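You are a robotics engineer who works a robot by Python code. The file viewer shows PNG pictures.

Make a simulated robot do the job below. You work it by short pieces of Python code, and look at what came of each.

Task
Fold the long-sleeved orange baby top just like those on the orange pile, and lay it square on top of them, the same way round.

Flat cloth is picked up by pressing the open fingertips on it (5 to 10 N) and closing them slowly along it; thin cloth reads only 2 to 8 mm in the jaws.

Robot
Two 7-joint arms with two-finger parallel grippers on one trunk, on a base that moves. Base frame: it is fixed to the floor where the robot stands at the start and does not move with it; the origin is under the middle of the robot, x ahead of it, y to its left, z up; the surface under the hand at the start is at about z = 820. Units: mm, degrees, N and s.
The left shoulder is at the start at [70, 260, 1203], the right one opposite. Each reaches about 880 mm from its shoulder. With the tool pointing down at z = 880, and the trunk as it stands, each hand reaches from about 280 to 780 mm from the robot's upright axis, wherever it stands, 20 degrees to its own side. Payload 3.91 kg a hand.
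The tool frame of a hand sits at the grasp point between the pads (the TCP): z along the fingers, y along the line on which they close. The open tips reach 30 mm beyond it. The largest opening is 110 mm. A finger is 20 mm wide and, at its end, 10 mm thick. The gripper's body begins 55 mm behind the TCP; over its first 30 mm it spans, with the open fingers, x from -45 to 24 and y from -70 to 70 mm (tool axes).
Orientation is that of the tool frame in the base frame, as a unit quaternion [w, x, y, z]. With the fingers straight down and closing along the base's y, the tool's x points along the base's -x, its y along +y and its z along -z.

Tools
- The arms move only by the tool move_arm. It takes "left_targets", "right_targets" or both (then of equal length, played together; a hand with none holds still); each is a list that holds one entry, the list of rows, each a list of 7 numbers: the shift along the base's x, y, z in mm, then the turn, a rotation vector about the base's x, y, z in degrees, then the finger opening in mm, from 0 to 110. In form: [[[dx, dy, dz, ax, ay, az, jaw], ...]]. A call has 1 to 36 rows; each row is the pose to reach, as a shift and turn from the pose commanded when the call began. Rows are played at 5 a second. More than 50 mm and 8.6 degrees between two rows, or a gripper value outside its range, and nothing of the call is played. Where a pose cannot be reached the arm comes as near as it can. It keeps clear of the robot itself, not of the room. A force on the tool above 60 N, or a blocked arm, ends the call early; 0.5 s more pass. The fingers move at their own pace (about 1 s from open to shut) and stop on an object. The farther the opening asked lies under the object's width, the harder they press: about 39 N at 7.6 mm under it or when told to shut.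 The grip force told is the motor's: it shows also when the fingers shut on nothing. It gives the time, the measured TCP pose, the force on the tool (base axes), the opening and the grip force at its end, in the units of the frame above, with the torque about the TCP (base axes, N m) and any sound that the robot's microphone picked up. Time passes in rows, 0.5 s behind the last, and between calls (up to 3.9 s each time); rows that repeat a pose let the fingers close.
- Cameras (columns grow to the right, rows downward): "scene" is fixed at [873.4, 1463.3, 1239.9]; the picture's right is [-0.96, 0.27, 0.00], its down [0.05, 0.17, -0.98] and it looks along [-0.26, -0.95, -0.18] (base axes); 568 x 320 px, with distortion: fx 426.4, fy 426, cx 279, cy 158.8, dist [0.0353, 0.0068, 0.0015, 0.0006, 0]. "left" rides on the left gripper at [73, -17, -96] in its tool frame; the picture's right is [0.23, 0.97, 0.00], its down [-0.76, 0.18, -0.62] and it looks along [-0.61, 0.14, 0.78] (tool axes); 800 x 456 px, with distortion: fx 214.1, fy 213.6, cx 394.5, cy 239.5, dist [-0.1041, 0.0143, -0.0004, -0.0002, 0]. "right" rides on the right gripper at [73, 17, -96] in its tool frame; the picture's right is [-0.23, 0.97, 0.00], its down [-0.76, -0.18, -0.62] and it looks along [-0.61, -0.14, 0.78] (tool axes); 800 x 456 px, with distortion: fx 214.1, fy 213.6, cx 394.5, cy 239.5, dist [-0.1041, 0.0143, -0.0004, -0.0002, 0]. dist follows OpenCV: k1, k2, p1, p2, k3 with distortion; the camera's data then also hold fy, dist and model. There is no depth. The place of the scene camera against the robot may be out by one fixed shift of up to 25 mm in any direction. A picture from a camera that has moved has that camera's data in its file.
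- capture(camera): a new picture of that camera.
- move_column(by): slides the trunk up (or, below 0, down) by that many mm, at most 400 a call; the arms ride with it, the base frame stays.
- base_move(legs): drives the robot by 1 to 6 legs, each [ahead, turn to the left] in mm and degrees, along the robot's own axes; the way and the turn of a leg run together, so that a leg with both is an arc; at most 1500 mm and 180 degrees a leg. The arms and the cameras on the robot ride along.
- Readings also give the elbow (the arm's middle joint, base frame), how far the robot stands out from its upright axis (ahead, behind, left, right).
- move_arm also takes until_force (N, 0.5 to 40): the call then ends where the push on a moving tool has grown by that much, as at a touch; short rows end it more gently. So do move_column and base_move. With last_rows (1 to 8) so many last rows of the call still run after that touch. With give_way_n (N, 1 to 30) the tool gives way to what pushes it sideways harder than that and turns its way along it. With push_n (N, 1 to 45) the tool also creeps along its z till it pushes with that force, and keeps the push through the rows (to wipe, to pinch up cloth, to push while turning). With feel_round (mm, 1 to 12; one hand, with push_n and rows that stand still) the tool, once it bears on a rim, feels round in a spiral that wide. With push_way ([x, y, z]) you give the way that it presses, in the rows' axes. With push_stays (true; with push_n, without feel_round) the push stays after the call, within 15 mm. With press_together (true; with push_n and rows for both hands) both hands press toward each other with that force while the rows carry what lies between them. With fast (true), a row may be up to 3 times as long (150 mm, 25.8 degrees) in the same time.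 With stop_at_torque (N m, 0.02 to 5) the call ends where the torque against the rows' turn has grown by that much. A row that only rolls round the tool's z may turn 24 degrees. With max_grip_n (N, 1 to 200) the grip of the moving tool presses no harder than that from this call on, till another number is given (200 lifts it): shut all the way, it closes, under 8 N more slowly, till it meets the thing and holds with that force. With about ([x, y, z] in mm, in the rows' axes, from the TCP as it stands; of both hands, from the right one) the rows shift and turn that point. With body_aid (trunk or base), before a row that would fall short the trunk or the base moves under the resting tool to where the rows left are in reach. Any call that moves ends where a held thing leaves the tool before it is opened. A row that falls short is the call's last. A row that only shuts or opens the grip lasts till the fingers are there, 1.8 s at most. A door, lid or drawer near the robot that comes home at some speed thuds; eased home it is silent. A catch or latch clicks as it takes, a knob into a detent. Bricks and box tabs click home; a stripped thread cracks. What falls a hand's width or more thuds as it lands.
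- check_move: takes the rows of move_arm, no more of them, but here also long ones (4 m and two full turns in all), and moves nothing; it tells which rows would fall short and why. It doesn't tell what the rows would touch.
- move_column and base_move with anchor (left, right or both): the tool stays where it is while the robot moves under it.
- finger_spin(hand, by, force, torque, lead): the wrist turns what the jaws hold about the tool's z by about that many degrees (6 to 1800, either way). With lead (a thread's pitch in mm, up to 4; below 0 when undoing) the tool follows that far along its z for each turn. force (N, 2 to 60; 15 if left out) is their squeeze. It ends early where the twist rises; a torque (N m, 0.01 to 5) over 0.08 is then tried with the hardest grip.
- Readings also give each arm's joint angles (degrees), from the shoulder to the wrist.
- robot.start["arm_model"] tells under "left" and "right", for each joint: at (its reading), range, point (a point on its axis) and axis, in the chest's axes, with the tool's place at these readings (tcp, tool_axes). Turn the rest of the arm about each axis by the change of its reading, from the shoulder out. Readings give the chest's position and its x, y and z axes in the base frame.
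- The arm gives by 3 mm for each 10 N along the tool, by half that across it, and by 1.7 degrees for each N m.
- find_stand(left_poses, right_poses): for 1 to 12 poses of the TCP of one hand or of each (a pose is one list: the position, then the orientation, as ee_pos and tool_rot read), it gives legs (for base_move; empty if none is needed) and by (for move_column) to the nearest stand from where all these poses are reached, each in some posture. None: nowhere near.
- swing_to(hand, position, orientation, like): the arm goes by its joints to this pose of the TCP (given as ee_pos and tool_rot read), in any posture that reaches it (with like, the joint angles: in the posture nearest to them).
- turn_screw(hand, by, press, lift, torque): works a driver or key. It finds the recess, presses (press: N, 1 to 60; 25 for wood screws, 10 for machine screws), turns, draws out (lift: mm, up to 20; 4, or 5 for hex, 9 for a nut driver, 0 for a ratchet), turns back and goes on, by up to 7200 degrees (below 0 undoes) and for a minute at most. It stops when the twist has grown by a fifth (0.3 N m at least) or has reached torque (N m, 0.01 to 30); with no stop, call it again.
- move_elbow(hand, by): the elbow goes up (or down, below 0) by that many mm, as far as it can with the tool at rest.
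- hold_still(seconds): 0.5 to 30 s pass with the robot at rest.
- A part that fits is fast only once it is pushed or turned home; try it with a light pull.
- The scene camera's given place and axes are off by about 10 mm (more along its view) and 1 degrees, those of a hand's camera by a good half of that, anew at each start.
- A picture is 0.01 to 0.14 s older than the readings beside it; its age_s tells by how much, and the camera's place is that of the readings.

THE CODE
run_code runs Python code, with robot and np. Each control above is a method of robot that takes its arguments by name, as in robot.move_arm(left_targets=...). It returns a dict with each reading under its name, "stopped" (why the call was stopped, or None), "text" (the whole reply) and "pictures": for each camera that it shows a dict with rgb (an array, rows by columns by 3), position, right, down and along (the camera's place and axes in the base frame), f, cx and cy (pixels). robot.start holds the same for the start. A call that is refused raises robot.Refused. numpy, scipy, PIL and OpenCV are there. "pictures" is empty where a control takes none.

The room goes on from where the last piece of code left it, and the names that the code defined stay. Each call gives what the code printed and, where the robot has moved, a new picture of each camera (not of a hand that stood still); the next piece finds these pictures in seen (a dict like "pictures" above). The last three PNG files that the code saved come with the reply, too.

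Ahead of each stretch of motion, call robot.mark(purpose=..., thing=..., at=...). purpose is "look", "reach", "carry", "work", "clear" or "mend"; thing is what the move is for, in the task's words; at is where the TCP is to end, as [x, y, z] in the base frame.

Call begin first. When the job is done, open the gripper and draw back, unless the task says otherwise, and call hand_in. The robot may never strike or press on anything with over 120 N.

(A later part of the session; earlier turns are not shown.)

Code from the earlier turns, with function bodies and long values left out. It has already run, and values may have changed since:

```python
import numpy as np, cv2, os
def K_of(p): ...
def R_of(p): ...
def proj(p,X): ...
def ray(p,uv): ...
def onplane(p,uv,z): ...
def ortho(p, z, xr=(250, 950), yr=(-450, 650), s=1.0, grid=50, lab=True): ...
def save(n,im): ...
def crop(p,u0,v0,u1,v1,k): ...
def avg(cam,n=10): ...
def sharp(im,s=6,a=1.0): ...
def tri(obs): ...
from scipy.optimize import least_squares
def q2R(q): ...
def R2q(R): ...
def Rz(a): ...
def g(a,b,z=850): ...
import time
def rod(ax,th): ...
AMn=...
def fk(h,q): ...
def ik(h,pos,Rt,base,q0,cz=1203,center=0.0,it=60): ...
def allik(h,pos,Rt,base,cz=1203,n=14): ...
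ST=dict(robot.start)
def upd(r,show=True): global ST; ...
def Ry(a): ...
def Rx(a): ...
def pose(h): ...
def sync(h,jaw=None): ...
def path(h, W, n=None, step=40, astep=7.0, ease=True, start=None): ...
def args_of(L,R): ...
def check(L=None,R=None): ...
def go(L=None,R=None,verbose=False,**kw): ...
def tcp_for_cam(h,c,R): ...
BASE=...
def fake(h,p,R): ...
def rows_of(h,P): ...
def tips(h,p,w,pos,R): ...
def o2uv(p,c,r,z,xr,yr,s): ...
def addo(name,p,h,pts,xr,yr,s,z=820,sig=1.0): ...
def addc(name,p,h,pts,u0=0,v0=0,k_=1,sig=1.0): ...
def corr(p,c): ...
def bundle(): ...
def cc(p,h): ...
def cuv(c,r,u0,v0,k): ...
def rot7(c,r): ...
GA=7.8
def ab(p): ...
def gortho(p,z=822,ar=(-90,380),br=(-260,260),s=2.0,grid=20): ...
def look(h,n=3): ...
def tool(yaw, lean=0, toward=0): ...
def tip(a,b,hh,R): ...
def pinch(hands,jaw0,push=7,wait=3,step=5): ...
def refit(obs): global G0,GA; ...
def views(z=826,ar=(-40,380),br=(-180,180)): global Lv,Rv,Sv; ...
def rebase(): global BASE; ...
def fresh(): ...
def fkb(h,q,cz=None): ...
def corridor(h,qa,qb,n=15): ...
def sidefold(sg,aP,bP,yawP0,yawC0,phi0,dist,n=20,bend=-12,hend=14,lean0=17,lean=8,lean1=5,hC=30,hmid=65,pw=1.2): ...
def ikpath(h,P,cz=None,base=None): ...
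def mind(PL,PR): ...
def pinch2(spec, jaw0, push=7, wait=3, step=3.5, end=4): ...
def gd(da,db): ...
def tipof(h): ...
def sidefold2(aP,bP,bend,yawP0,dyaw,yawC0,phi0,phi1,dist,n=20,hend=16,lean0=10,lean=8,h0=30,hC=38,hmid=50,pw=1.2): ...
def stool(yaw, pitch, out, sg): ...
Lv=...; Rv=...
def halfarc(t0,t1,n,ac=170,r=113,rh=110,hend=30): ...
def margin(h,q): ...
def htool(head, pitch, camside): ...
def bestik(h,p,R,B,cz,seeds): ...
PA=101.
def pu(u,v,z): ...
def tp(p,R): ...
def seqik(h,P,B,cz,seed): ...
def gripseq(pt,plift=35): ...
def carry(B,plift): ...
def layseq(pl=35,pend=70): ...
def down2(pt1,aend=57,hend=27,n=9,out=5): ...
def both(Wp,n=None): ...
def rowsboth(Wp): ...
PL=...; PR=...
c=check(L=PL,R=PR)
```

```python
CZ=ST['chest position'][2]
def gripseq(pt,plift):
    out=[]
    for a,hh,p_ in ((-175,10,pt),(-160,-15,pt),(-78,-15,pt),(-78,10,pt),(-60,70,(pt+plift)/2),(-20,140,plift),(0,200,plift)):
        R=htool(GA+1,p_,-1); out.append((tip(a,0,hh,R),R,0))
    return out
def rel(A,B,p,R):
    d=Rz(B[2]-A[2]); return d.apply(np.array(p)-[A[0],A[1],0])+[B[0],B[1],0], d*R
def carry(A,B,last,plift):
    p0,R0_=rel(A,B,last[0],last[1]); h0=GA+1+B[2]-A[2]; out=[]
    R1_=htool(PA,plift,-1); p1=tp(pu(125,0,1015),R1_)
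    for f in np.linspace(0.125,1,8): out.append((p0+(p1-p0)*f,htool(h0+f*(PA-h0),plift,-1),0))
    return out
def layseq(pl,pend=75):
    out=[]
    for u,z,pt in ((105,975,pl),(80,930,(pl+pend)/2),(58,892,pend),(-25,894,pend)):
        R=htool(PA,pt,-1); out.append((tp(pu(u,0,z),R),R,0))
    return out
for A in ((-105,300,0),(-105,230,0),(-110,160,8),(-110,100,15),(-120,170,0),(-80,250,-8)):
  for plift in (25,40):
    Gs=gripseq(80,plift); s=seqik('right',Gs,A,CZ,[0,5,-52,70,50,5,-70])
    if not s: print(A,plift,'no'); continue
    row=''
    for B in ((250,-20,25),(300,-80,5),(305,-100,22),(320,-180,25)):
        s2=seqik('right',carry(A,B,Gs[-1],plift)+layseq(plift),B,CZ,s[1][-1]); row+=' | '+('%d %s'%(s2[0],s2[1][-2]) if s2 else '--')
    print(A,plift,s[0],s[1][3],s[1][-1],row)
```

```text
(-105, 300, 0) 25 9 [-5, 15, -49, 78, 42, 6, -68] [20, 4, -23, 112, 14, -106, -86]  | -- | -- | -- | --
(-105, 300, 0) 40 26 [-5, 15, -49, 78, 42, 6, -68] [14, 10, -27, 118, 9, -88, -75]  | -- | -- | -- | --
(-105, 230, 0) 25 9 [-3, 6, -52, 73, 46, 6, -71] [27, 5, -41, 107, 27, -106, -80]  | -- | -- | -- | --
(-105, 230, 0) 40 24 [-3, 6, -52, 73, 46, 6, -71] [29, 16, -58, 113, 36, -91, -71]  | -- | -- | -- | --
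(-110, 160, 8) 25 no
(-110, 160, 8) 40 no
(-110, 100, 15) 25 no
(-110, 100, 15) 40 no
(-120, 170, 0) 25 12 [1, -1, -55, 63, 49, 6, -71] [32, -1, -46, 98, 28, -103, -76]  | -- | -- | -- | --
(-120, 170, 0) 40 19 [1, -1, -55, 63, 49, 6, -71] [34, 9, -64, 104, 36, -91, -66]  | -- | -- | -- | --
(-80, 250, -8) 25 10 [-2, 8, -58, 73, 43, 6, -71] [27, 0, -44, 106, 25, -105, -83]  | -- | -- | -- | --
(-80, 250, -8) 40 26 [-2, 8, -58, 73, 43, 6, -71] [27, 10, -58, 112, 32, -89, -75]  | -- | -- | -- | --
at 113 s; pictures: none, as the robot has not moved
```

```python
def seqv(h,P,B,cz,seed):
    q=np.array(seed,float)
    for p,R,j in P:
        q,e,el=ik(h,p,R,B,q,cz,center=10,it=45); print('   ',np.round(p),e,q.tolist(),el.tolist())
A=(-105,230,0); Gs=gripseq(80,40); s=seqik('right',Gs,A,CZ,[0,5,-52,70,50,5,-70])
for B in ((305,-100,22),(250,-20,30)):
    print(B); seqv('right',carry(A,B,Gs[-1],40)+layseq(40),B,CZ,s[1][-1])
```

```text
(305, -100, 22)
    [ 8.400e+02 -1.000e+00  1.041e+03] 0.0 [15, 5, -33, 116, 25, -87, -95] [584, -285, 1032]
    [ 842.  -18. 1041.] 0.0 [8, -13, -9, 118, 17, -89, -124] [509, -204, 1032]
    [ 843.  -35. 1040.] 0.0 [10, -20, 0, 118, 30, -95, -156] [506, -162, 1047]
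    [ 845.  -52. 1040.] 2.4 [13, -21, 7, 117, 32, -104, -170] [521, -151, 1054]
    [ 847.  -70. 1039.] 16.8 [16, -21, 14, 116, 21, -111, -170] [539, -147, 1059]
    [ 848.  -87. 1039.] 36.2 [18, -21, 17, 115, 12, -113, -170] [545, -146, 1061]
    [ 850. -104. 1038.] 60.3 [18, -21, 20, 113, 3, -113, -170] [550, -146, 1063]
    [ 852. -121. 1038.] 84.2 [20, -21, 24, 110, -7, -113, -170] [560, -144, 1066]
    [ 856. -141.  998.] 77.7 [29, -21, 46, 94, -28, -113, -170] [606, -135, 1088]
    [ 862. -171.  946.] 76.6 [45, -15, 98, 70, -64, -113, -170] [684, -152, 1126]
    [ 866. -197.  900.] 3.1 [34, 17, 110, 4, -82, -110, -153] [695, -372, 1093]
    [ 882. -278.  902.] 1.8 [34, 24, 112, 4, -66, -113, -169] [697, -417, 1108]
(250, -20, 30)
    [ 773.  133. 1041.] 0.0 [13, 5, -30, 118, 26, -88, -98] [545, -172, 1029]
    [ 784.   97. 1041.] 0.0 [8, -12, -6, 120, 28, -91, -137] [468, -98, 1030]
    [ 796.   60. 1040.] 0.0 [11, -16, 6, 121, 39, -100, -165] [477, -72, 1040]
    [ 807.   24. 1040.] 8.8 [17, -21, 24, 120, 22, -109, -170] [490, -38, 1057]
    [ 818.  -12. 1039.] 30.2 [21, -21, 33, 119, 8, -113, -170] [511, -31, 1065]
    [ 829.  -49. 1039.] 57.4 [25, -21, 43, 115, -6, -113, -170] [534, -23, 1075]
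    [ 841.  -85. 1038.] 80.3 [38, -21, 69, 106, -35, -113, -170] [588, 0, 1113]
    [ 852. -121. 1038.] 104.3 [40, -20, 75, 104, -46, -113, -170] [600, -3, 1117]
    [ 856. -141.  998.] 91.0 [43, -14, 86, 94, -57, -113, -170] [632, -32, 1117]
    [ 862. -171.  946.] 35.8 [36, 31, 107, 4, -82, -113, -148] [703, -312, 1137]
    [ 866. -197.  900.] 7.8 [30, 30, 119, 4, -64, -113, -170] [672, -324, 1113]
    [ 882. -278.  902.] 33.9 [28, 37, 120, 4, -62, -113, -170] [668, -365, 1130]
at 113 s; pictures: none, as the robot has not moved
```

```python
qR0=np.array(ST['right_joint angles'])
def gripseq(pt,plift):
    out=[]
    for a,hh,p_ in ((-120,130,10),(-150,70,35),(-170,10,pt-15),(-160,-15,pt),(-78,-15,pt),(-78,10,pt),(-60,70,(pt+plift)/2),(-20,140,plift),(0,200,plift)):
        R=htool(GA+1,p_,-1); out.append((tip(a,0,hh,R),R,0))
    return out
res=[]
for pt in (70,80):
 for bx in (-60,-120,-180,-240):
  for by in (0,80,160,240,320):
    for hd in (-15,-5,5,15,25):
        Gs=gripseq(pt,30); s=seqik('right',Gs,(bx,by,hd),CZ,[80,10,-115,105,-65,-20,100])
        if s: res.append((pt,s[0],bx,by,hd,s[1][4],s[1][-1]))
for pt in (70,80):
    for t in sorted([t for t in res if t[0]==pt],key=lambda t:-t[1])[:14]: print(t)
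```

```text
(70, 20, -240, 320, -5, [23, 13, -70, 54, 35, -11, -43], [44, 1, -14, 72, -58, -78, -28])
(70, 19, -240, 240, 5, [18, 12, -66, 58, 44, -16, -48], [34, -1, -9, 86, -33, -89, -48])
(70, 19, -240, 320, -15, [28, 2, -73, 41, 29, -4, -43], [57, -3, -39, 55, -55, -61, -18])
(70, 19, -240, 320, 5, [15, 21, -63, 64, 40, -14, -45], [32, -1, 7, 88, -47, -91, -51])
(70, 19, -240, 320, 15, [5, 27, -52, 72, 43, -14, -47], [26, -1, 22, 100, -37, -96, -67])
(70, 19, -240, 320, 25, [-7, 29, -38, 77, 45, -12, -49], [65, 63, -78, 107, -65, -39, 53])
(70, 18, -180, 320, 5, [5, 22, -56, 74, 42, -12, -54], [22, -4, 6, 104, -25, -97, -72])
(70, 18, -240, 240, -5, [24, 3, -74, 47, 39, -13, -44], [45, -4, -24, 69, -47, -79, -28])
(70, 18, -240, 240, 15, [8, 17, -53, 68, 46, -15, -53], [26, 3, 1, 98, -19, -95, -63])
(70, 17, -60, 320, -15, [4, 17, -66, 78, 38, -8, -65], [18, -4, -29, 110, 4, -98, -84])
(70, 17, -120, 320, -5, [5, 19, -61, 76, 40, -10, -60], [19, -4, -13, 107, -9, -98, -78])
(70, 17, -180, 240, -5, [15, 7, -68, 61, 42, -13, -56], [31, -6, -23, 90, -15, -91, -61])
(70, 17, -180, 320, 25, [-16, 24, -32, 84, 46, -8, -57], [72, 65, -90, 120, -67, -43, 67])
(70, 16, -180, 320, -5, [14, 17, -66, 67, 38, -11, -52], [29, -7, -3, 92, -39, -92, -57])
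(80, 20, -240, 320, -5, [20, 5, -61, 38, 40, 10, -45], [43, 1, -13, 72, -56, -80, -31])
(80, 19, -240, 240, 5, [15, 4, -56, 44, 47, 6, -50], [33, -1, -10, 86, -26, -90, -54])
(80, 19, -240, 320, 5, [13, 14, -54, 51, 44, 6, -47], [32, -1, 7, 88, -46, -91, -52])
(80, 19, -240, 320, 15, [3, 18, -42, 60, 45, 6, -50], [26, -1, 22, 100, -35, -96, -68])
(80, 18, -120, 320, -5, [3, 13, -56, 65, 42, 8, -60], [20, -4, -14, 107, -6, -97, -80])
(80, 18, -180, 320, 5, [3, 15, -49, 63, 44, 7, -56], [22, -4, 5, 104, -23, -97, -73])
(80, 18, -240, 320, 25, [-8, 20, -28, 67, 45, 8, -52], [65, 63, -78, 107, -65, -39, 53])
(80, 17, -60, 320, -15, [2, 12, -62, 68, 40, 10, -64], [19, -4, -30, 110, 6, -98, -85])
(80, 17, -180, 240, -5, [12, 0, -60, 48, 45, 8, -57], [31, -6, -24, 90, -11, -91, -64])
(80, 16, -180, 320, -5, [11, 10, -60, 55, 42, 7, -53], [29, -7, -4, 93, -37, -92, -58])
(80, 16, -240, 240, -5, [20, -7, -51, 30, 38, 17, -56], [43, -5, -23, 71, -40, -81, -37])
(80, 15, -180, 320, -15, [18, 3, -66, 44, 38, 11, -51], [39, -8, -17, 77, -53, -84, -37])
(80, 15, -180, 320, 15, [-7, 17, -37, 70, 44, 9, -57], [17, -2, 16, 114, -15, -100, -83])
(80, 14, -120, 320, 5, [-6, 16, -45, 71, 44, 10, -61], [14, 3, -9, 117, 4, -101, -86])
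at 113 s; pictures: none, as the robot has not moved
```

```python
def ikp(h,pos,Rt,base,q0,cz,qref,it=40,maxmove=22):
    B=Rz(base[2]); o=np.array([base[0],base[1],cz])
    p=B.inv().apply(np.array(pos,float)-o); Rm=(B.inv()*Rt).as_matrix()
    rg=AMn[h]['rg']; q0=np.array(q0,float); lo=np.maximum(rg[:,0]+4,q0-maxmove); hi=np.minimum(rg[:,1]-4,q0+maxmove)
    def f(q):
        a,R,_,_=fk(h,q)
        return np.r_[a-p,cv2.Rodrigues(R@Rm.T)[0].ravel()*200,0.02*(q-qref)[:6]]
    s=least_squares(f,np.clip(q0,lo+.01,hi-.01),bounds=(lo,hi),max_nfev=it)
    return s.x,round(float(np.linalg.norm(s.fun[:6])),1),(B.apply(fk(h,s.x)[2][3])+o).round(0)
qref=np.array([90,30,-112,100,-65,0,0.])
for A in ((-150,300,3),(-110,280,0)):
    print(A)
    Gs=[]
    for a,hh,p_ in ((-78,10,80),(-72,45,70),(-60,90,55),(-45,135,38),(-35,170,22),(-30,195,10)):
        R=htool(GA+1,p_,-1); Gs.append((tip(a,0,hh,R),R,0))
    P=path('right',Gs[1:],start=Gs[0],n=14)
    q=ik('right',*Gs[0][:2],A,[5,15,-55,62,43,7,-58],CZ,center=10)[0]
    for p,R,j in P:
        q,e,el=ikp('right',p,R,A,q,CZ,qref); print('  ',e,q.round(0).astype(int).tolist(),el)
    B=(300,-80,15)
    for p,R,j in carry(A,B,Gs[-1],10)+layseq(15):
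        q,e,el=ikp('right',p,R,B,q,CZ,qref,maxmove=45); print('  B',e,q.round(0).astype(int).tolist(),el)
```

```text
(-150, 300, 3)
   0.0 [3, 18, -58, 75, 50, -3, -59] [ -28.  -49. 1026.]
   0.0 [9, 24, -71, 80, 56, -15, -56] [   4.  -77. 1039.]
   0.0 [13, 28, -76, 89, 56, -27, -57] [  28. -101. 1054.]
   0.0 [20, 32, -83, 97, 57, -41, -56] [  62. -121. 1075.]
   0.0 [32, 35, -96, 103, 55, -55, -47] [ 116. -138. 1113.]
   0.0 [46, 38, -106, 109, 38, -66, -25] [ 168. -153. 1168.]
   8.9 [38, 39, -84, 112, 16, -70, -22] [ 138. -162. 1147.]
   20.8 [28, 36, -62, 113, -6, -74, -19] [ 110. -146. 1115.]
   32.3 [21, 26, -40, 111, -28, -80, -19] [  86.  -98. 1075.]
   31.2 [16, 8, -18, 109, -31, -94, -41] [  67.    8. 1038.]
   6.5 [19, -9, 4, 106, -35, -107, -63] [  83.  110. 1049.]
   6.4 [22, -6, -2, 104, -13, -111, -78] [ 100.   93. 1054.]
   18.1 [23, -2, -8, 103, 0, -111, -84] [ 110.   74. 1057.]
   22.2 [24, -3, -8, 102, 0, -111, -84] [ 112.   75. 1058.]
  B 23.3 [23, -4, -7, 103, 0, -111, -96] [ 596. -240. 1056.]
  B 25.4 [22, -5, -5, 104, 0, -111, -107] [ 590. -233. 1055.]
  B 28.4 [21, -7, -4, 104, 0, -111, -119] [ 584. -227. 1054.]
  B 32.2 [21, -8, -2, 105, 0, -111, -130] [ 578. -221. 1053.]
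  B 36.7 [20, -9, -1, 105, 0, -111, -141] [ 573. -216. 1052.]
  B 41.7 [20, -10, -1, 105, 0, -111, -152] [ 569. -212. 1052.]
  B 47.2 [19, -10, 0, 105, 0, -111, -162] [ 565. -209. 1051.]
  B 53.2 [19, -12, 2, 105, -7, -111, -168] [ 559. -198. 1052.]
  B 35.5 [20, -18, 18, 101, -21, -111, -168] [ 555. -171. 1061.]
  B 59.7 [37, -19, 63, 74, -48, -111, -168] [ 636. -159. 1109.]
  B 35.6 [41, 2, 103, 29, -66, -111, -168] [ 680. -292. 1103.]
  B 14.3 [39, 19, 103, 7, -64, -111, -168] [ 678. -407. 1116.]
(-110, 280, 0)
   0.0 [2, 17, -64, 76, 54, -3, -62] [ -15.  -61. 1022.]
   0.0 [4, 20, -68, 83, 55, -11, -63] [  -3.  -80. 1027.]
   0.0 [7, 23, -72, 92, 56, -24, -65] [  16. -102. 1037.]
   0.0 [12, 26, -76, 99, 57, -37, -67] [  43. -119. 1048.]
   0.0 [20, 28, -83, 105, 59, -51, -66] [  83. -133. 1067.]
   0.1 [39, 31, -104, 110, 58, -67, -49] [ 169. -150. 1125.]
   2.9 [31, 32, -82, 114, 36, -73, -47] [ 136. -157. 1105.]
   7.5 [20, 24, -60, 115, 37, -82, -69] [  95. -109. 1061.]
   0.1 [13, 13, -38, 115, 24, -90, -80] [  68.  -44. 1034.]
   0.0 [13, 4, -23, 114, 2, -99, -74] [  72.    9. 1029.]
   0.0 [17, 0, -20, 111, 2, -108, -78] [  97.   31. 1038.]
   11.2 [19, -3, -17, 109, 0, -111, -79] [ 110.   47. 1044.]
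   23.7 [20, -4, -16, 108, 0, -111, -80] [ 115.   52. 1047.]
   27.9 [20, -4, -15, 107, 0, -111, -80] [ 117.   53. 1048.]
  B 27.9 [19, -5, -13, 107, 0, -111, -92] [ 573. -235. 1047.]
  B 29.0 [19, -6, -10, 108, 0, -111, -104] [ 569. -229. 1047.]
  B 31.1 [19, -7, -8, 108, 0, -111, -116] [ 566. -223. 1047.]
  B 34.2 [19, -9, -6, 107, 0, -111, -128] [ 563. -218. 1048.]
  B 38.1 [19, -9, -4, 107, 0, -111, -140] [ 561. -213. 1048.]
  B 42.6 [19, -10, -2, 107, 0, -111, -151] [ 561. -210. 1049.]
  B 47.6 [19, -10, -1, 106, 0, -111, -162] [ 561. -208. 1050.]
  B 53.2 [19, -12, 2, 105, -7, -111, -168] [ 559. -198. 1052.]
  B 35.5 [20, -18, 18, 101, -21, -111, -168] [ 555. -171. 1061.]
  B 59.7 [37, -19, 63, 74, -48, -111, -168] [ 636. -159. 1109.]
  B 35.6 [41, 2, 103, 29, -66, -111, -168] [ 680. -292. 1103.]
  B 14.3 [39, 19, 103, 7, -64, -111, -168] [ 678. -407. 1116.]
at 113 s; pictures: none, as the robot has not moved
```

```python
def swivel(pts):
    S=pts[1]; E=pts[3]; Wp=pts[4]; n=(Wp-S)/np.linalg.norm(Wp-S)
    dn=np.array([0,0,-1.]); dn=dn-n*(dn@n); dn/=np.linalg.norm(dn); o=np.cross(dn,n)
    e=E-S; return np.degrees(np.arctan2(e@o,e@dn))
def trace(h,pos,Rt,base,cz,q0,step=4,nmax=90):
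    B=Rz(base[2]); o=np.array([base[0],base[1],cz])
    p=B.inv().apply(np.array(pos,float)-o); Rm=(B.inv()*Rt).as_matrix(); rg=AMn[h]['rg']; out=[]
    for sg in (1,-1):
        q=np.array(q0,float); prev=None; seg=[]
        for k in range(nmax):
            for _ in range(3):
                a,R,pts,axs=fk(h,q); e=np.r_[p-a,cv2.Rodrigues(Rm@R.T)[0].ravel()*200]
                J=np.vstack([np.cross(axs,a-pts).T,axs.T*200])*np.pi/180
                q=q+np.linalg.lstsq(J,e,rcond=None)[0]
            if (q[:6]<rg[:6,0]+2).any() or (q[:6]>rg[:6,1]-2).any(): break
            seg.append((swivel(pts),q.copy()))
            nv=np.linalg.svd(J)[2][-1]
            nv=nv*(sg if prev is None else np.sign(nv@prev)); prev=nv
            q=q+nv*step
        out=seg[::-1]+out if sg<0 else seg
    return out
def families(h,pos,Rt,base,cz,n=16):
    rg=AMn[h]['rg']; fam=[]
    seeds=[[90,30,-112,100,-65,0,50],[5,15,-55,62,43,7,-58],[20,0,-15,108,0,-100,-80],[45,40,-100,110,-20,-60,0],[50,60,-80,90,-25,45,-45],[90,30,-112,100,-65,0,-50]]
    for s in seeds:
        q,e,el=ik(h,pos,Rt,base,s,cz,center=10,it=60)
        if e>1 or any(min(np.abs(q-t[1])[:6].max() for t in f)<6 for f in fam): continue
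        f=trace(h,pos,Rt,base,cz,q)
        if f: fam.append(f)
    return [(int(min(t[0] for t in f)),int(max(t[0] for t in f))) for f in fam]
for ah,lf in ((480,-200),(420,-280),(550,-300)):
  for z in (950,1020):
    print(ah,lf,z)
    for relh in (0,30,60,85):
        print('   head',relh,[(pt,families('right',np.array([ah,lf,z]),htool(relh,pt,-1),(0,0,0),CZ)) for pt in (75,60,45,30,10)])
```

```text
480 -200 950
   head 0 [(75, [(116, 131), (-44, 78)]), (60, [(112, 133), (-41, 92)]), (45, [(-35, 134)]), (30, [(66, 137), (1, 31)]), (10, [(83, 139), (-33, 37)])]
   head 30 [(75, [(-37, 152)]), (60, [(-34, 147)]), (45, [(-19, 140)]), (30, [(36, 135), (-32, -4)]), (10, [(75, 137), (-34, 27)])]
   head 60 [(75, [(14, 151)]), (60, [(18, 145)]), (45, [(27, 140)]), (30, [(45, 138)]), (10, [(74, 138), (-31, 7)])]
   head 85 [(75, [(45, 152)]), (60, [(43, 144)]), (45, [(46, 140)]), (30, [(55, 138)]), (10, [(75, 139)])]
480 -200 1020
   head 0 [(75, [(111, 133), (-40, 66)]), (60, [(85, 134), (-37, 56)]), (45, [(119, 136), (22, 106)]), (30, [(97, 139), (-31, 72)]), (10, [(93, 139)])]
   head 30 [(75, [(-26, 149)]), (60, [(-11, 141)]), (45, [(28, 136)]), (30, [(64, 136), (-30, 31)]), (10, [(85, 136)])]
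   head 60 [(75, [(16, 145)]), (60, [(26, 139)]), (45, [(41, 134)]), (30, [(57, 134)]), (10, [(83, 136)])]
   head 85 [(75, [(43, 145)]), (60, [(44, 139)]), (45, [(53, 136)]), (30, [(63, 135)]), (10, [(82, 137)])]
420 -280 950
   head 0 [(75, [(-25, 112)]), (60, [(-28, 119)]), (45, [(-27, 149)]), (30, [(62, 137), (-30, 21)]), (10, [(87, 134), (-35, 41)])]
   head 30 [(75, [(0, 170)]), (60, [(5, 159)]), (45, [(19, 147)]), (30, [(46, 137)]), (10, [(81, 134), (-34, 18)])]
   head 60 [(75, [(33, 163)]), (60, [(36, 151)]), (45, [(41, 142)]), (30, [(55, 137)]), (10, [(79, 135)])]
   head 85 [(75, [(60, 157)]), (60, [(56, 147)]), (45, [(58, 140)]), (30, [(63, 136)]), (10, [(79, 136)])]
420 -280 1020
   head 0 [(75, [(-22, 102)]), (60, [(106, 136), (-23, 95)]), (45, [(90, 135), (49, 76)]), (30, [(98, 135), (-30, 82)]), (10, [(95, 133)])]
   head 30 [(75, [(5, 163)]), (60, [(15, 153)]), (45, [(38, 139)]), (30, [(66, 132), (-31, 31)]), (10, [(88, 132)])]
   head 60 [(75, [(34, 151)]), (60, [(38, 141)]), (45, [(47, 133)]), (30, [(62, 130)]), (10, [(85, 132)])]
   head 85 [(75, [(54, 148)]), (60, [(55, 139)]), (45, [(60, 132)]), (30, [(67, 131)]), (10, [(85, 132)])]
550 -300 950
   head 0 [(75, [(-36, 146)]), (60, [(-34, 146)]), (45, [(-34, 139)]), (30, [(-27, 137)]), (10, [(72, 138), (-34, 31)])]
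   head 30 [(75, [(-24, 156)]), (60, [(-23, 146)]), (45, [(-6, 142)]), (30, [(29, 136), (-56, -14)]), (10, [(69, 136), (-39, 23)])]
   head 60 [(75, [(24, 157)]), (60, [(26, 149)]), (45, [(31, 141)]), (30, [(45, 138), (-67, -8)]), (10, [(69, 137), (-36, 13)])]
   head 85 [(75, [(-69, 135)]), (60, [(66, 150)]), (45, [(56, 143)]), (30, [(60, 139)]), (10, [(74, 139)])]
550 -300 1020
   head 0 [(75, [(-34, 132)]), (60, [(-32, 142)]), (45, [(-32, 135)]), (30, [(66, 133), (-44, 32)]), (10, [(83, 135)])]
   head 30 [(75, [(-14, 149)]), (60, [(0, 139)]), (45, [(22, 135)]), (30, [(52, 133), (-42, 11)]), (10, [(80, 134)])]
   head 60 [(75, [(24, 148)]), (60, [(30, 139)]), (45, [(42, 135)]), (30, [(56, 134)]), (10, [(80, 136)])]
   head 85 [(75, [(71, 154)]), (60, [(60, 142)]), (45, [(62, 136)]), (30, [(68, 135)]), (10, [(81, 135)])]
at 113 s; pictures: none, as the robot has not moved
```

```python
def common(h,P,B,cz):
    lo,hi=-999,999; allf=[]
    for p,R,j in P:
        f=[t for t in families(h,p,R,B,cz) if t[1]>95]
        if not f: return None
        t=max(f,key=lambda t:t[1]-t[0]); lo=max(lo,t[0]); hi=min(hi,t[1])
    return lo,hi
def gripposes(pt):
    out=[]
    for a,hh,p_ in ((-160,-10,pt),(-78,-10,pt),(-60,90,55),(-30,190,20)):
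        R=htool(GA+1,p_,-1); out.append((tip(a,0,hh,R),R,0))
    return out
t0=time.time()
for th in (-30,-40,-50,-60):
    row=''
    for d in (260,320,380,440):
        B=(198-d*np.cos(np.radians(th)),24-d*np.sin(np.radians(th)),th)
        row+=' | %d %s'%(d,common('right',gripposes(80),B,CZ))
    print(th,row)
print(time.time()-t0)
```

```text
-30  | 260 None | 320 None | 380 None | 440 None
-40  | 260 None | 320 None | 380 None | 440 None
-50  | 260 None | 320 None | 380 None | 440 None
-60  | 260 None | 320 None | 380 None | 440 None
4.056614398956299
at 113 s; pictures: none, as the robot has not moved
```

```python
for cz in (CZ,1300):
 for relh in (10,30,50):
  print('cz',cz,'rel',relh,' left:',(50,-50,-150,-250,-350))
  for ah in (380,450,520,590):
    row=''
    for lf in (50,-50,-150,-250,-350):
        f=families('right',np.array([ah,lf,815.]),htool(relh,78,-1),(0,0,0),cz); row+=' | %-22s'%str(f).replace(' ','')
    print('  ',ah,row)
```

```text
cz 1391.9 rel 10  left: (50, -50, -150, -250, -350)
   380  | [(-61,82)]             | [(-77,40)]             | [(-74,66)]             | [(-28,147)]            | [(-11,178)]           
   450  | [(-45,99)]             | [(-60,111)]            | [(-57,114)]            | [(-55,149)]            | [(-51,175)]           
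   520  | [(-111,109),(-29,18)]  | [(-48,124)]            | [(-55,141)]            | [(-151,157)]           | [(-130,174)]          
   590  | []                     | [(-49,128)]            | [(-67,140)]            | [(-147,154)]           | [(-134,166)]          
cz 1391.9 rel 30  left: (50, -50, -150, -250, -350)
   380  | [(-67,97)]             | [(-70,109)]            | [(-46,151)]            | [(-179,177)]           | [(-178,179)]          
   450  | [(-55,112)]            | [(-58,130)]            | [(-62,152)]            | [(-34,174)]            | [(-179,177)]          
   520  | [(-47,118)]            | [(-57,134)]            | [(-96,151)]            | [(-137,165)]           | [(-179,177)]          
   590  | [(-150,146)]           | [(-95,134)]            | [(-142,149)]           | [(-125,163)]           | [(-136,105)]          
cz 1391.9 rel 50  left: (50, -50, -150, -250, -350)
   380  | [(-62,115)]            | [(-63,139)]            | [(-7,169)]             | [(-178,179)]           | [(-179,178)]          
   450  | [(-56,124)]            | [(-74,142)]            | [(-29,160)]            | [(6,175)]              | [(-112,150)]          
   520  | [(-74,129)]            | [(-98,142)]            | [(-125,157)]           | [(-146,150)]           | [(-99,114)]           
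   590  | [(-140,54)]            | [(-159,95)]            | [(-140,105)]           | [(-110,95)]            | []                    
cz 1300 rel 10  left: (50, -50, -150, -250, -350)
   380  | [(-61,19)]             | [(-74,27)]             | [(-72,51)]             | [(-9,140)]             | [(-4,173)]            
   450  | [(99,115),(-46,51)]    | [(103,118),(-55,57)]   | [(-52,89)]             | [(-30,133)]            | [(-34,162)]           
   520  | [(-34,113)]            | [(-43,104)]            | [(-41,117)]            | [(-41,144)]            | [(-60,165)]           
   590  | [(-23,124)]            | [(-36,130)]            | [(-40,139)]            | [(-50,150)]            | [(-135,159)]          
cz 1300 rel 30  left: (50, -50, -150, -250, -350)
   380  | [(-66,72)]             | [(-66,89)]             | [(-28,141)]            | [(2,176)]              | [(-178,179)]          
   450  | [(-49,114)]            | [(-50,122)]            | [(-35,145)]            | [(-19,167)]            | [(2,178)]             
   520  | [(-40,122)]            | [(-43,133)]            | [(-44,145)]            | [(-37,158)]            | [(-13,169)]           
   590  | [(-34,127)]            | [(-43,137)]            | [(-54,145)]            | [(-78,154)]            | [(-52,164)]           
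cz 1300 rel 50  left: (50, -50, -150, -250, -350)
   380  | [(-54,115)]            | [(-41,139)]            | [(0,162)]              | [(25,176)]             | [(-178,179)]          
   450  | [(-43,125)]            | [(-43,138)]            | [(-12,153)]            | [(13,165)]             | [(29,175)]            
   520  | [(-39,130)]            | [(-49,139)]            | [(-25,151)]            | [(1,160)]              | [(20,169)]            
   590  | [(-42,132)]            | [(-60,142)]            | [(-63,149)]            | [(-20,158)]            | [(-131,150)]
at 113 s; pictures: none, as the robot has not moved
```

```python
for B in ((-90,270,-40),(-60,330,-30),(-100,330,-25),(-40,380,-35),(-100,280,-15),(-130,300,-20)):
    Bi=Rz(-B[2]); 
    print(B,Bi.apply(np.array([345,131,0])-[B[0],B[1],0])[:2].round(0),[families('right',p,R,B,CZ) for p,R,j in gripposes(78)])
```

```text
(-90, 270, -40) [423. 173.] [[(-63, 99)], [(-40, 102)], [(-23, 128)], []]
(-60, 330, -30) [450.  30.] [[(-67, 116)], [(-56, 118)], [(-39, 129)], [(72, 149), (-9, 36)]]
(-100, 330, -25) [487.   8.] [[(-62, 121)], [(-53, 123)], [(-35, 130)], [(69, 148), (-12, 30)]]
(-40, 380, -35) [458.  17.] [[(-60, 131)], [(-55, 124)], [(-35, 129)], [(71, 151), (-11, 32)]]
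(-100, 280, -15) [468. -29.] [[(-72, 84)], [(-56, 118)], [(-37, 131)], [(80, 149), (-16, 39)]]
(-130, 300, -20) [504.   4.] [[(-62, 118)], [(-51, 120)], [(-31, 133)], [(69, 148), (-13, 28)]]
at 113 s; pictures: none, as the robot has not moved
```

```python
RL=tool(180+GA); RRp=htool(50,22,-1)
PR=path('right',[(g(25,-130,975),tool(105),50),(np.array([575,-100,1000.]),RRp,85)],n=18)
PL=path('left',[(tip(70,60,100,tool(255)),tool(255),55),(tip(175,15,80,tool(195)),tool(195),88),(tip(190,1,45,RL),RL,90),(tip(190,1,3.5,RL),RL,90)],n=18)
print(mind(PL,PR)); c=check(L=PL,R=PR)
if 'short' not in c['text']:
    robot.mark(purpose='reach',thing='folded baby top',at=list(map(float,PL[-1][0])))
    r=go(L=PL,R=PR); views(835,ar=(-160,240),br=(-150,150))
```

```text
[121, 131, 148, 170, 190, 205, 219, 230, 240, 249, 256, 261, 265, 266, 264, 265, 265, 265]
right hand would fall short: row 10, 11, 12, 13, 14, 15, 16, 17, 18 (row 10: joint 3, 4 at its end (1 is at the shoulder); short by 15.0 mm and 4.0 degrees; the last pose is in reach with the trunk moved by -450.0 mm; with body_aid the robot looks for a place from which the rows are in reach)
at 113 s; pictures: scene
```

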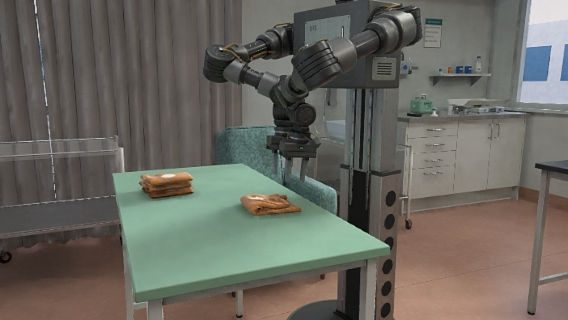

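```python
RRp=htool(55,15,-1)
PR=path('right',[(g(50,-140,970),tool(110),50),(np.array([655,-95,985.]),RRp,85)],n=18)
print(mind(PL,PR),ikpath('right',PR)); c=check(L=PL,R=PR)
if 'short' not in c['text']:
    robot.mark(purpose='reach',thing='folded baby top',at=list(map(float,PL[-1][0])))
    r=go(L=PL,R=PR); views(835,ar=(-160,240),br=(-150,150))
```

```text
[120, 130, 146, 166, 185, 199, 211, 220, 229, 235, 241, 245, 248, 249, 246, 249, 251, 252] ([0.0, 0.0, 0.0, 0.0, 0.0, 0.0, 0.0, 0.0, 0.0, 0.0, 0.0, 0.0, 0.0, 0.0, 0.0, 0.0, 0.0, 0.0], array([  81,   53, -118,  130,  -51,  -36,   33]))
every row is in reach
stopped: None t 117.1
  left [641.8, 156.5, 852.9] [0.001, 0.999, 0.039, 0.002] F [-0.2, -0.1, 0.0] w 88.4 gf 0.0 q [68.0, -14.2, -119.7, 57.0, -58.6, -5.7, -32.9]
  right [654.9, -96.1, 985.6] [-0.126, 0.946, -0.297, 0.04] F [-0.7, -0.2, -0.3] w 84.7 gf 0.0 q [82.0, 52.9, -120.0, 130.6, -49.6, -35.7, 32.8]
at 117 s; pictures: scene, right, left, a.png, b.png
```

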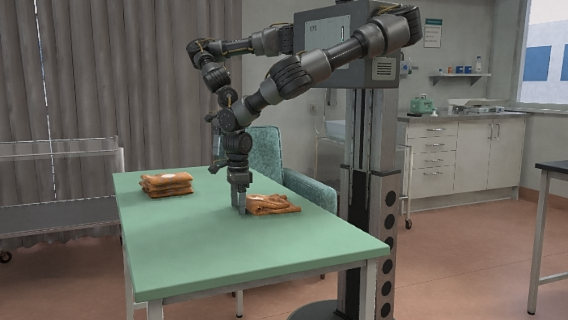

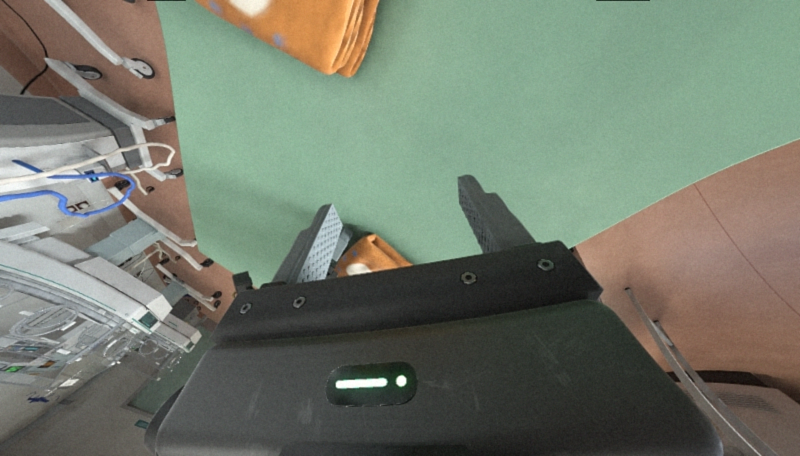

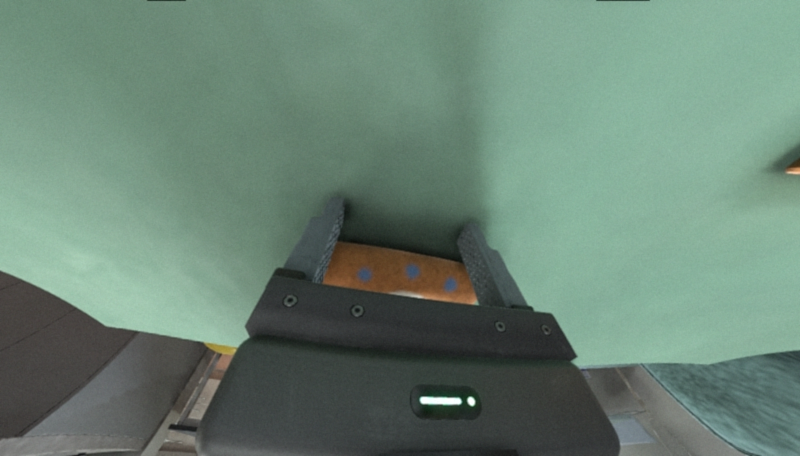

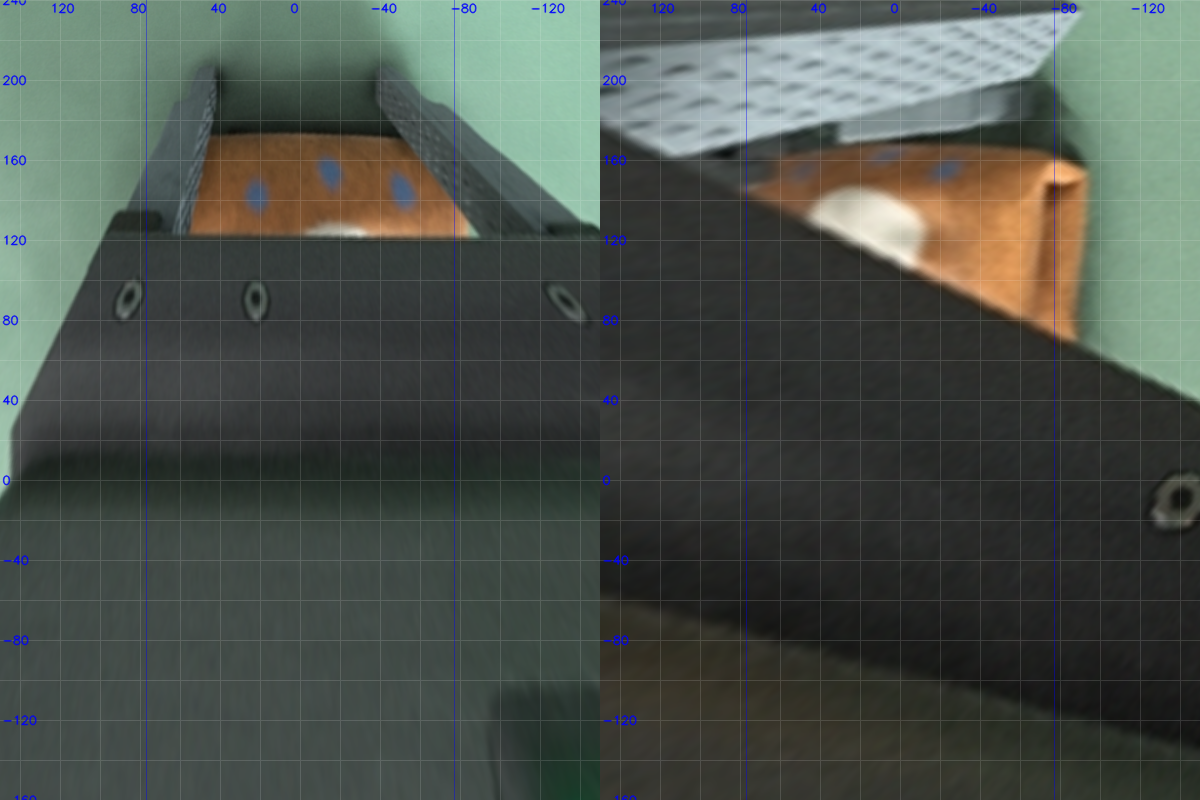

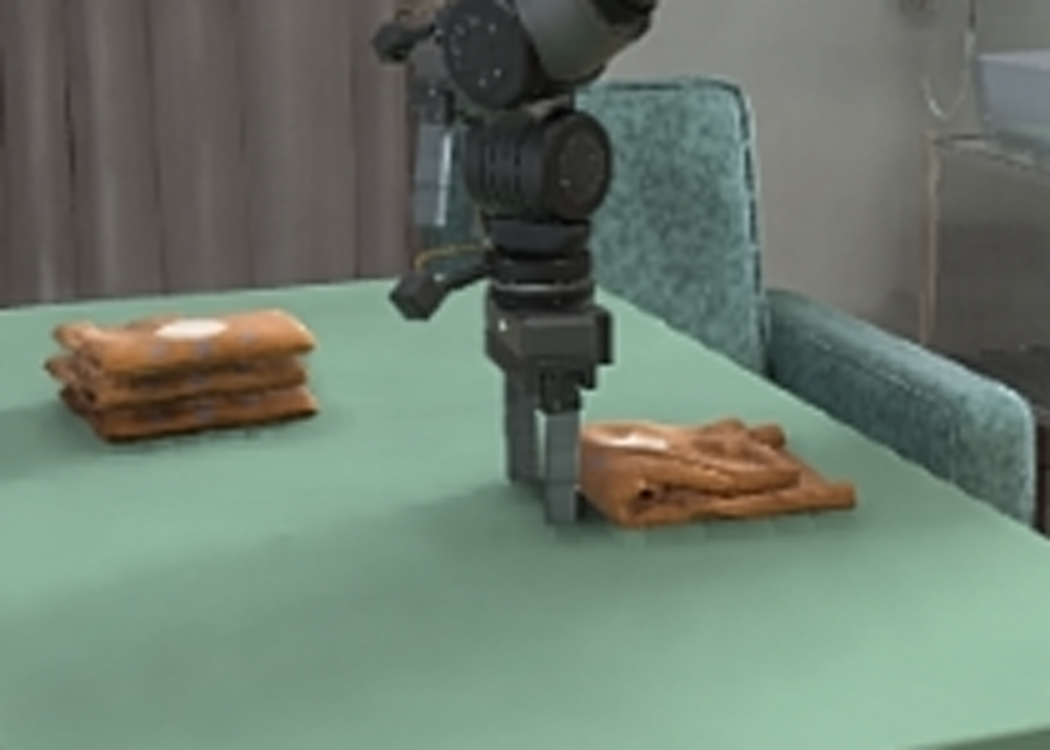

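```python
robot.mark(purpose='work',thing='slide the folded baby top to the table edge',at=list(map(float,tip(42,1,3.5,RL))))
PL=path('left',[(tip(110,1,3.5,RL),RL,90)],step=13)
r=go(L=PL); Sv=look('scene',4); Lv=look('left')
save('b.png',crop(Sv,200,160,340,240,8))
print(ab(onplane(Sv,[cuv(856,505,130,110,5)],820)))
```

```text
stopped: None t 119.3
  left [562.2, 150.6, 853.6] [0.001, 0.999, 0.04, 0.002] F [0.3, -0.2, 0.2] w 88.4 gf 0.0 q [66.8, -7.7, -118.1, 79.0, -61.3, -18.3, -20.3]
  right [654.9, -95.7, 985.7] [-0.126, 0.946, -0.297, 0.04] F [-0.4, -0.2, -0.8] w 84.7 gf 0.0 q [82.0, 52.9, -120.0, 130.6, -49.6, -35.7, 32.8]
[[ 5.46593233 77.21668083]]
at 119 s; pictures: scene, left, b.png
```

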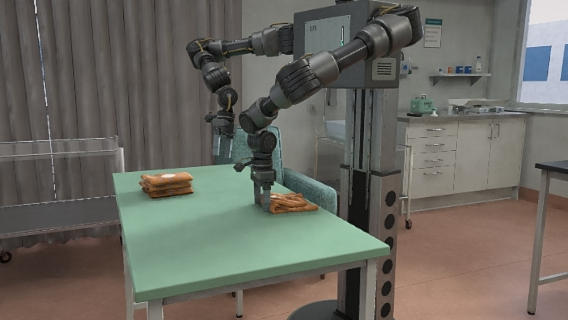

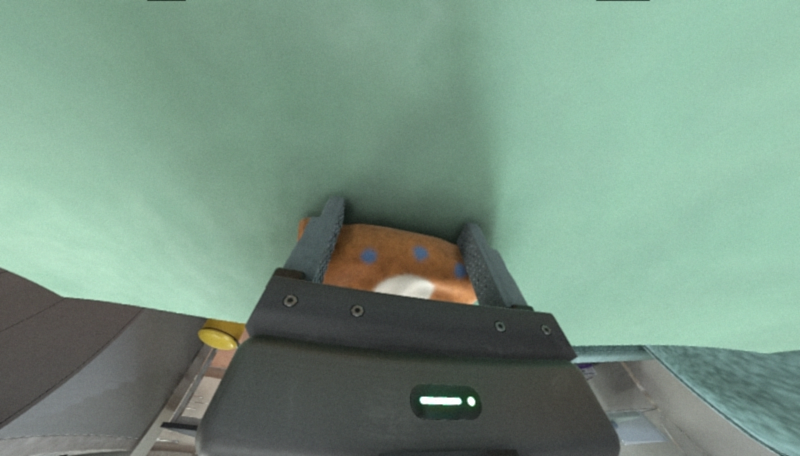

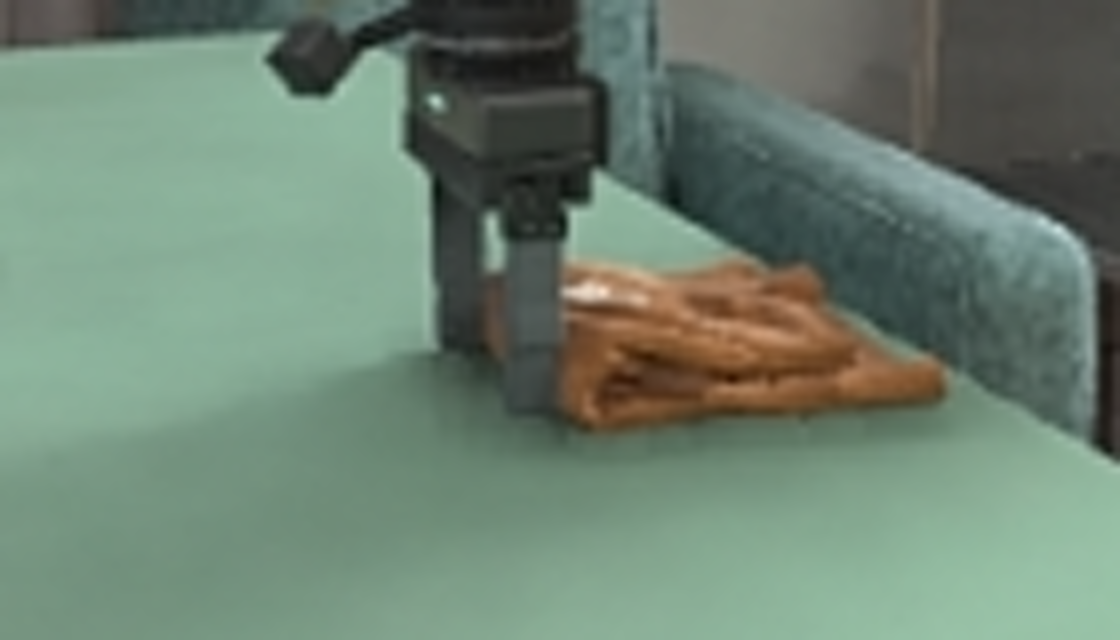

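```python
hl=ab(onplane(Sv,[cuv(946,398,200,160,8)],820)[0]); print(hl)
a_hem=hl[0]+(5-5.5)-2   # hem middle lies ~2 mm ahead of this corner
aend=110-(a_hem+136); print(a_hem,aend)
PL=path('left',[(tip(aend,1,3.5,RL),RL,90)],step=12)
r=go(L=PL)
robot.mark(purpose='clear',thing='folded baby top',at=list(map(float,g(60,170,990))))
RL2=tool(215)
PL=path('left',[(tip(aend+22,1,8,RL),RL,90),(tip(aend+30,15,70,RL),RL,90),(g(50,110,985),RL2,90)],n=10)
c=check(L=PL)
if 'short' not in c['text']:
    r=go(L=PL); Sv=look('scene',4); Lv=look('left')
    save('b.png',crop(Sv,230,160,370,240,8)); save('a.png',gortho(Lv,832,ar=(-180,80),br=(-130,130),s=4))
```

```text
[-51.84431081  83.63423932]
-54.3443108137736 28.344310813773603
stopped: None t 121.8
  left [481.0, 144.0, 853.6] [0.001, 0.999, 0.04, 0.002] F [-0.1, -0.3, 0.2] w 88.4 gf 0.1 q [63.6, -5.1, -119.3, 94.6, -65.1, -28.5, -7.9]
  right [654.8, -95.7, 985.7] [-0.126, 0.946, -0.297, 0.04] F [-0.4, -0.1, -0.4] w 84.7 gf 0.1 q [82.0, 52.9, -120.0, 130.6, -49.6, -35.7, 32.8]
every row is in reach
stopped: None t 124.4
  left [492.6, 253.4, 986.1] [0.001, 0.954, 0.3, 0.003] F [-0.3, -0.4, 0.0] w 88.4 gf 0.0 q [84.2, 10.0, -116.3, 119.5, -68.4, -18.6, 29.6]
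  right [654.8, -96.0, 985.7] [-0.126, 0.946, -0.297, 0.04] F [-0.1, 0.1, -0.5] w 84.7 gf 0.0 q [81.9, 52.9, -120.0, 130.5, -49.5, -35.8, 32.7]
at 124 s; pictures: scene, left, b.png, a.png
```

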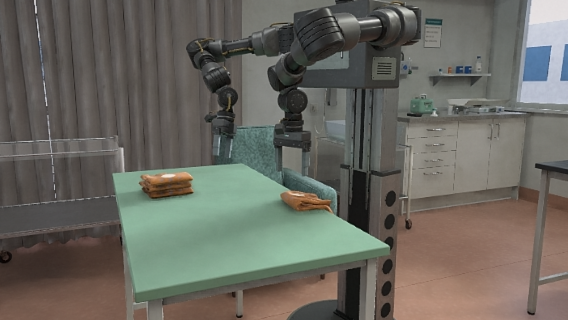

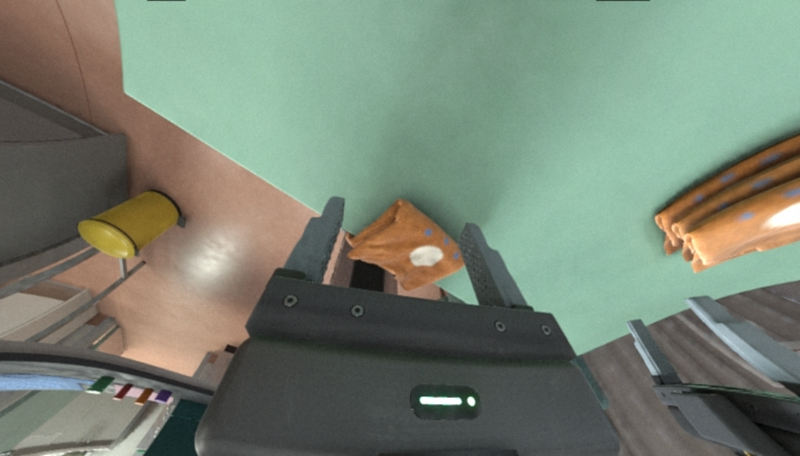

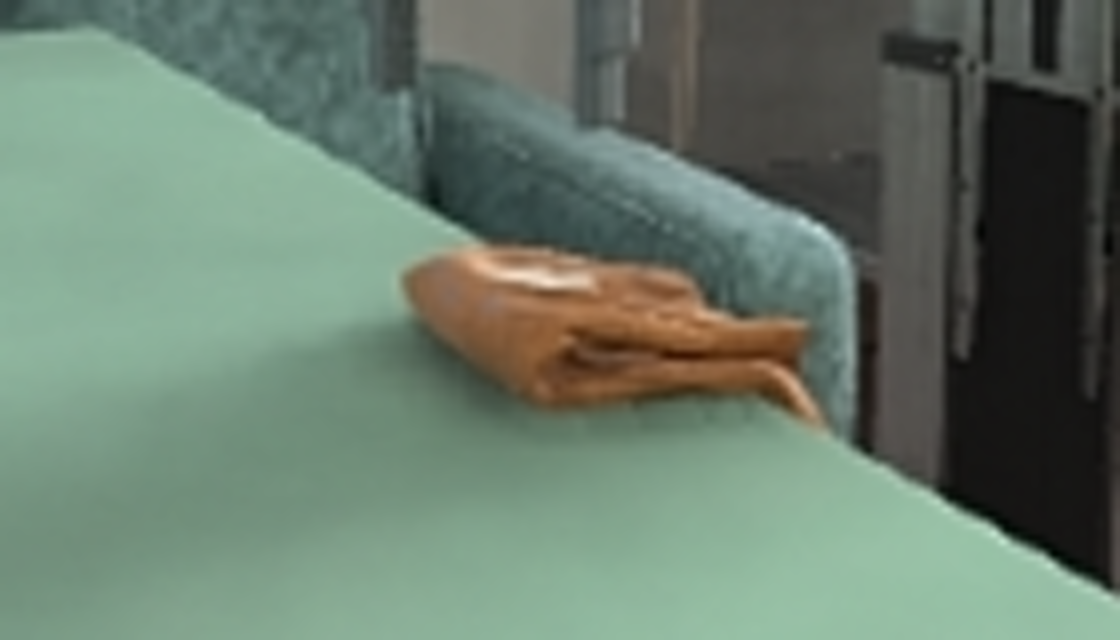

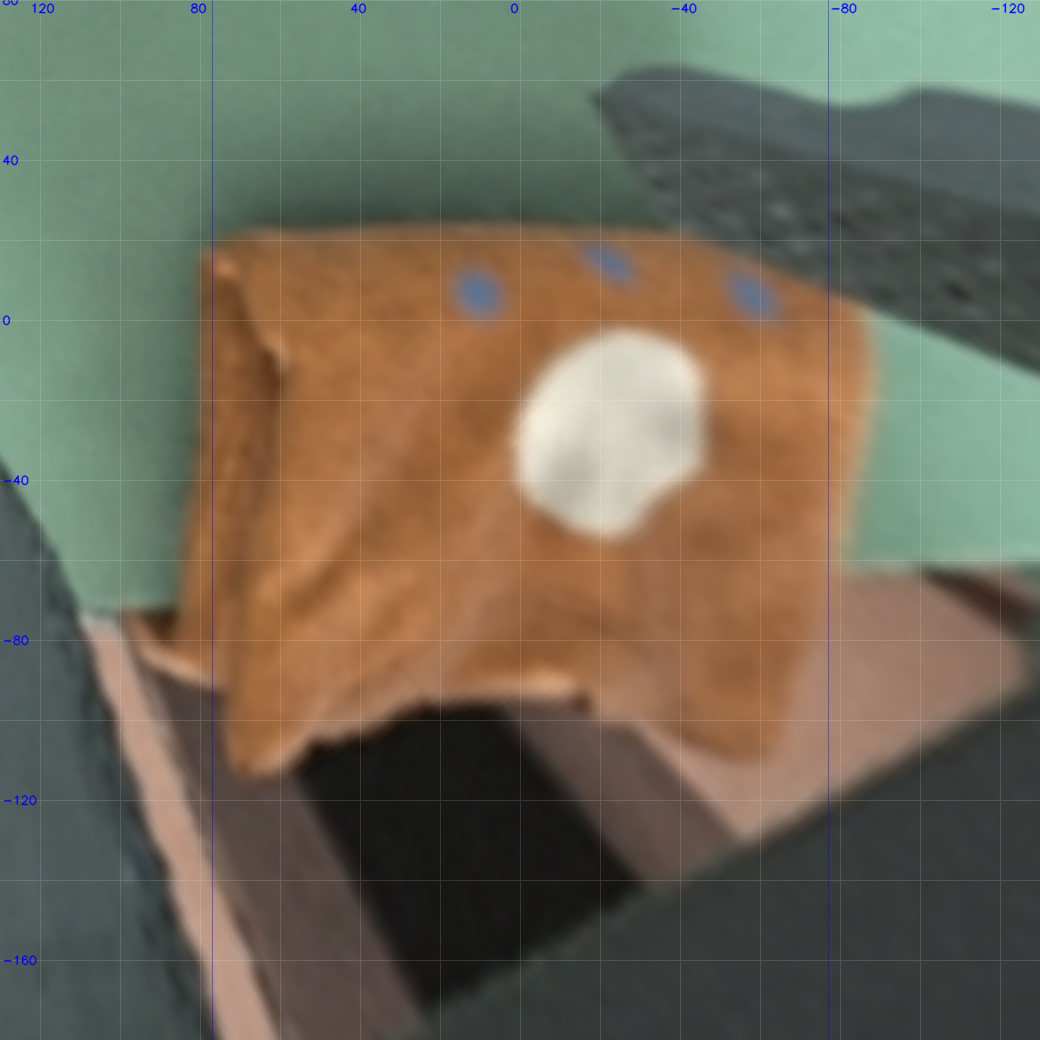

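```python
def legs_end(B,legs):
    x,y,h=B
    for s,t in legs:
        if abs(t)<1e-6: x+=s*np.cos(np.radians(h)); y+=s*np.sin(np.radians(h))
        else:
            k=np.radians(t); ch=s*np.sin(k/2)/(k/2); x+=ch*np.cos(np.radians(h+t/2)); y+=ch*np.sin(np.radians(h+t/2))
        h+=t
    return np.array([x,y,h])
rebase()
tgt=np.array([-115,320,-25.])
s=least_squares(lambda v:legs_end(BASE,[[-40,v[0]],[v[1],v[2]]])-tgt,[-85,-400,37]); legs=[[-40,float(s.x[0])],[float(s.x[1]),float(s.x[2])]]; print(legs,legs_end(BASE,legs))
robot.mark(purpose='reach',thing='open end of the folded baby top',at=[345.,131.,828.])
r=upd(robot.base_move(legs=legs)); sync('left'); sync('right'); rebase(); print(r['text'][:120])
```

```text
base (198.2, 23.9, 22.68024400474331) 1392.4
[[-40, -88.35083506850224], [-406.1673050498146, 40.67059106375891]] [-115.  320.  -25.]
stopped: None t 131.3
  left [268.4, 249.4, 986.0] [0.003, 0.989, -0.148, 0.002] F [-0.4, 0.1, 0.1] w 88.4 gf 0.1 q [84.1, 10.0, -116.3, 119.4, -68.4, -18.6, 29.4]
  right [94.5, -93.8, 986.5] [-0.096, 0.721, -0.68, 0.091] F [0.1, 0.2, -0.7] w 84.7 gf 0.1 q [81.9, 52.8, -119.9, 130.4, -49.6, -35.7, 32.8]
base (-94.5, 339.8, -29.16144717628366) 1392.4
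t: 131.3
left_ee_pos: [268.4, 249.4, 986.0]
left_tool_rot: [0.003, 0.989, -0.148, 0.002]
left_force: [-0.4, 0.1, 0.1]
le
at 131 s; pictures: scene, right, left
```

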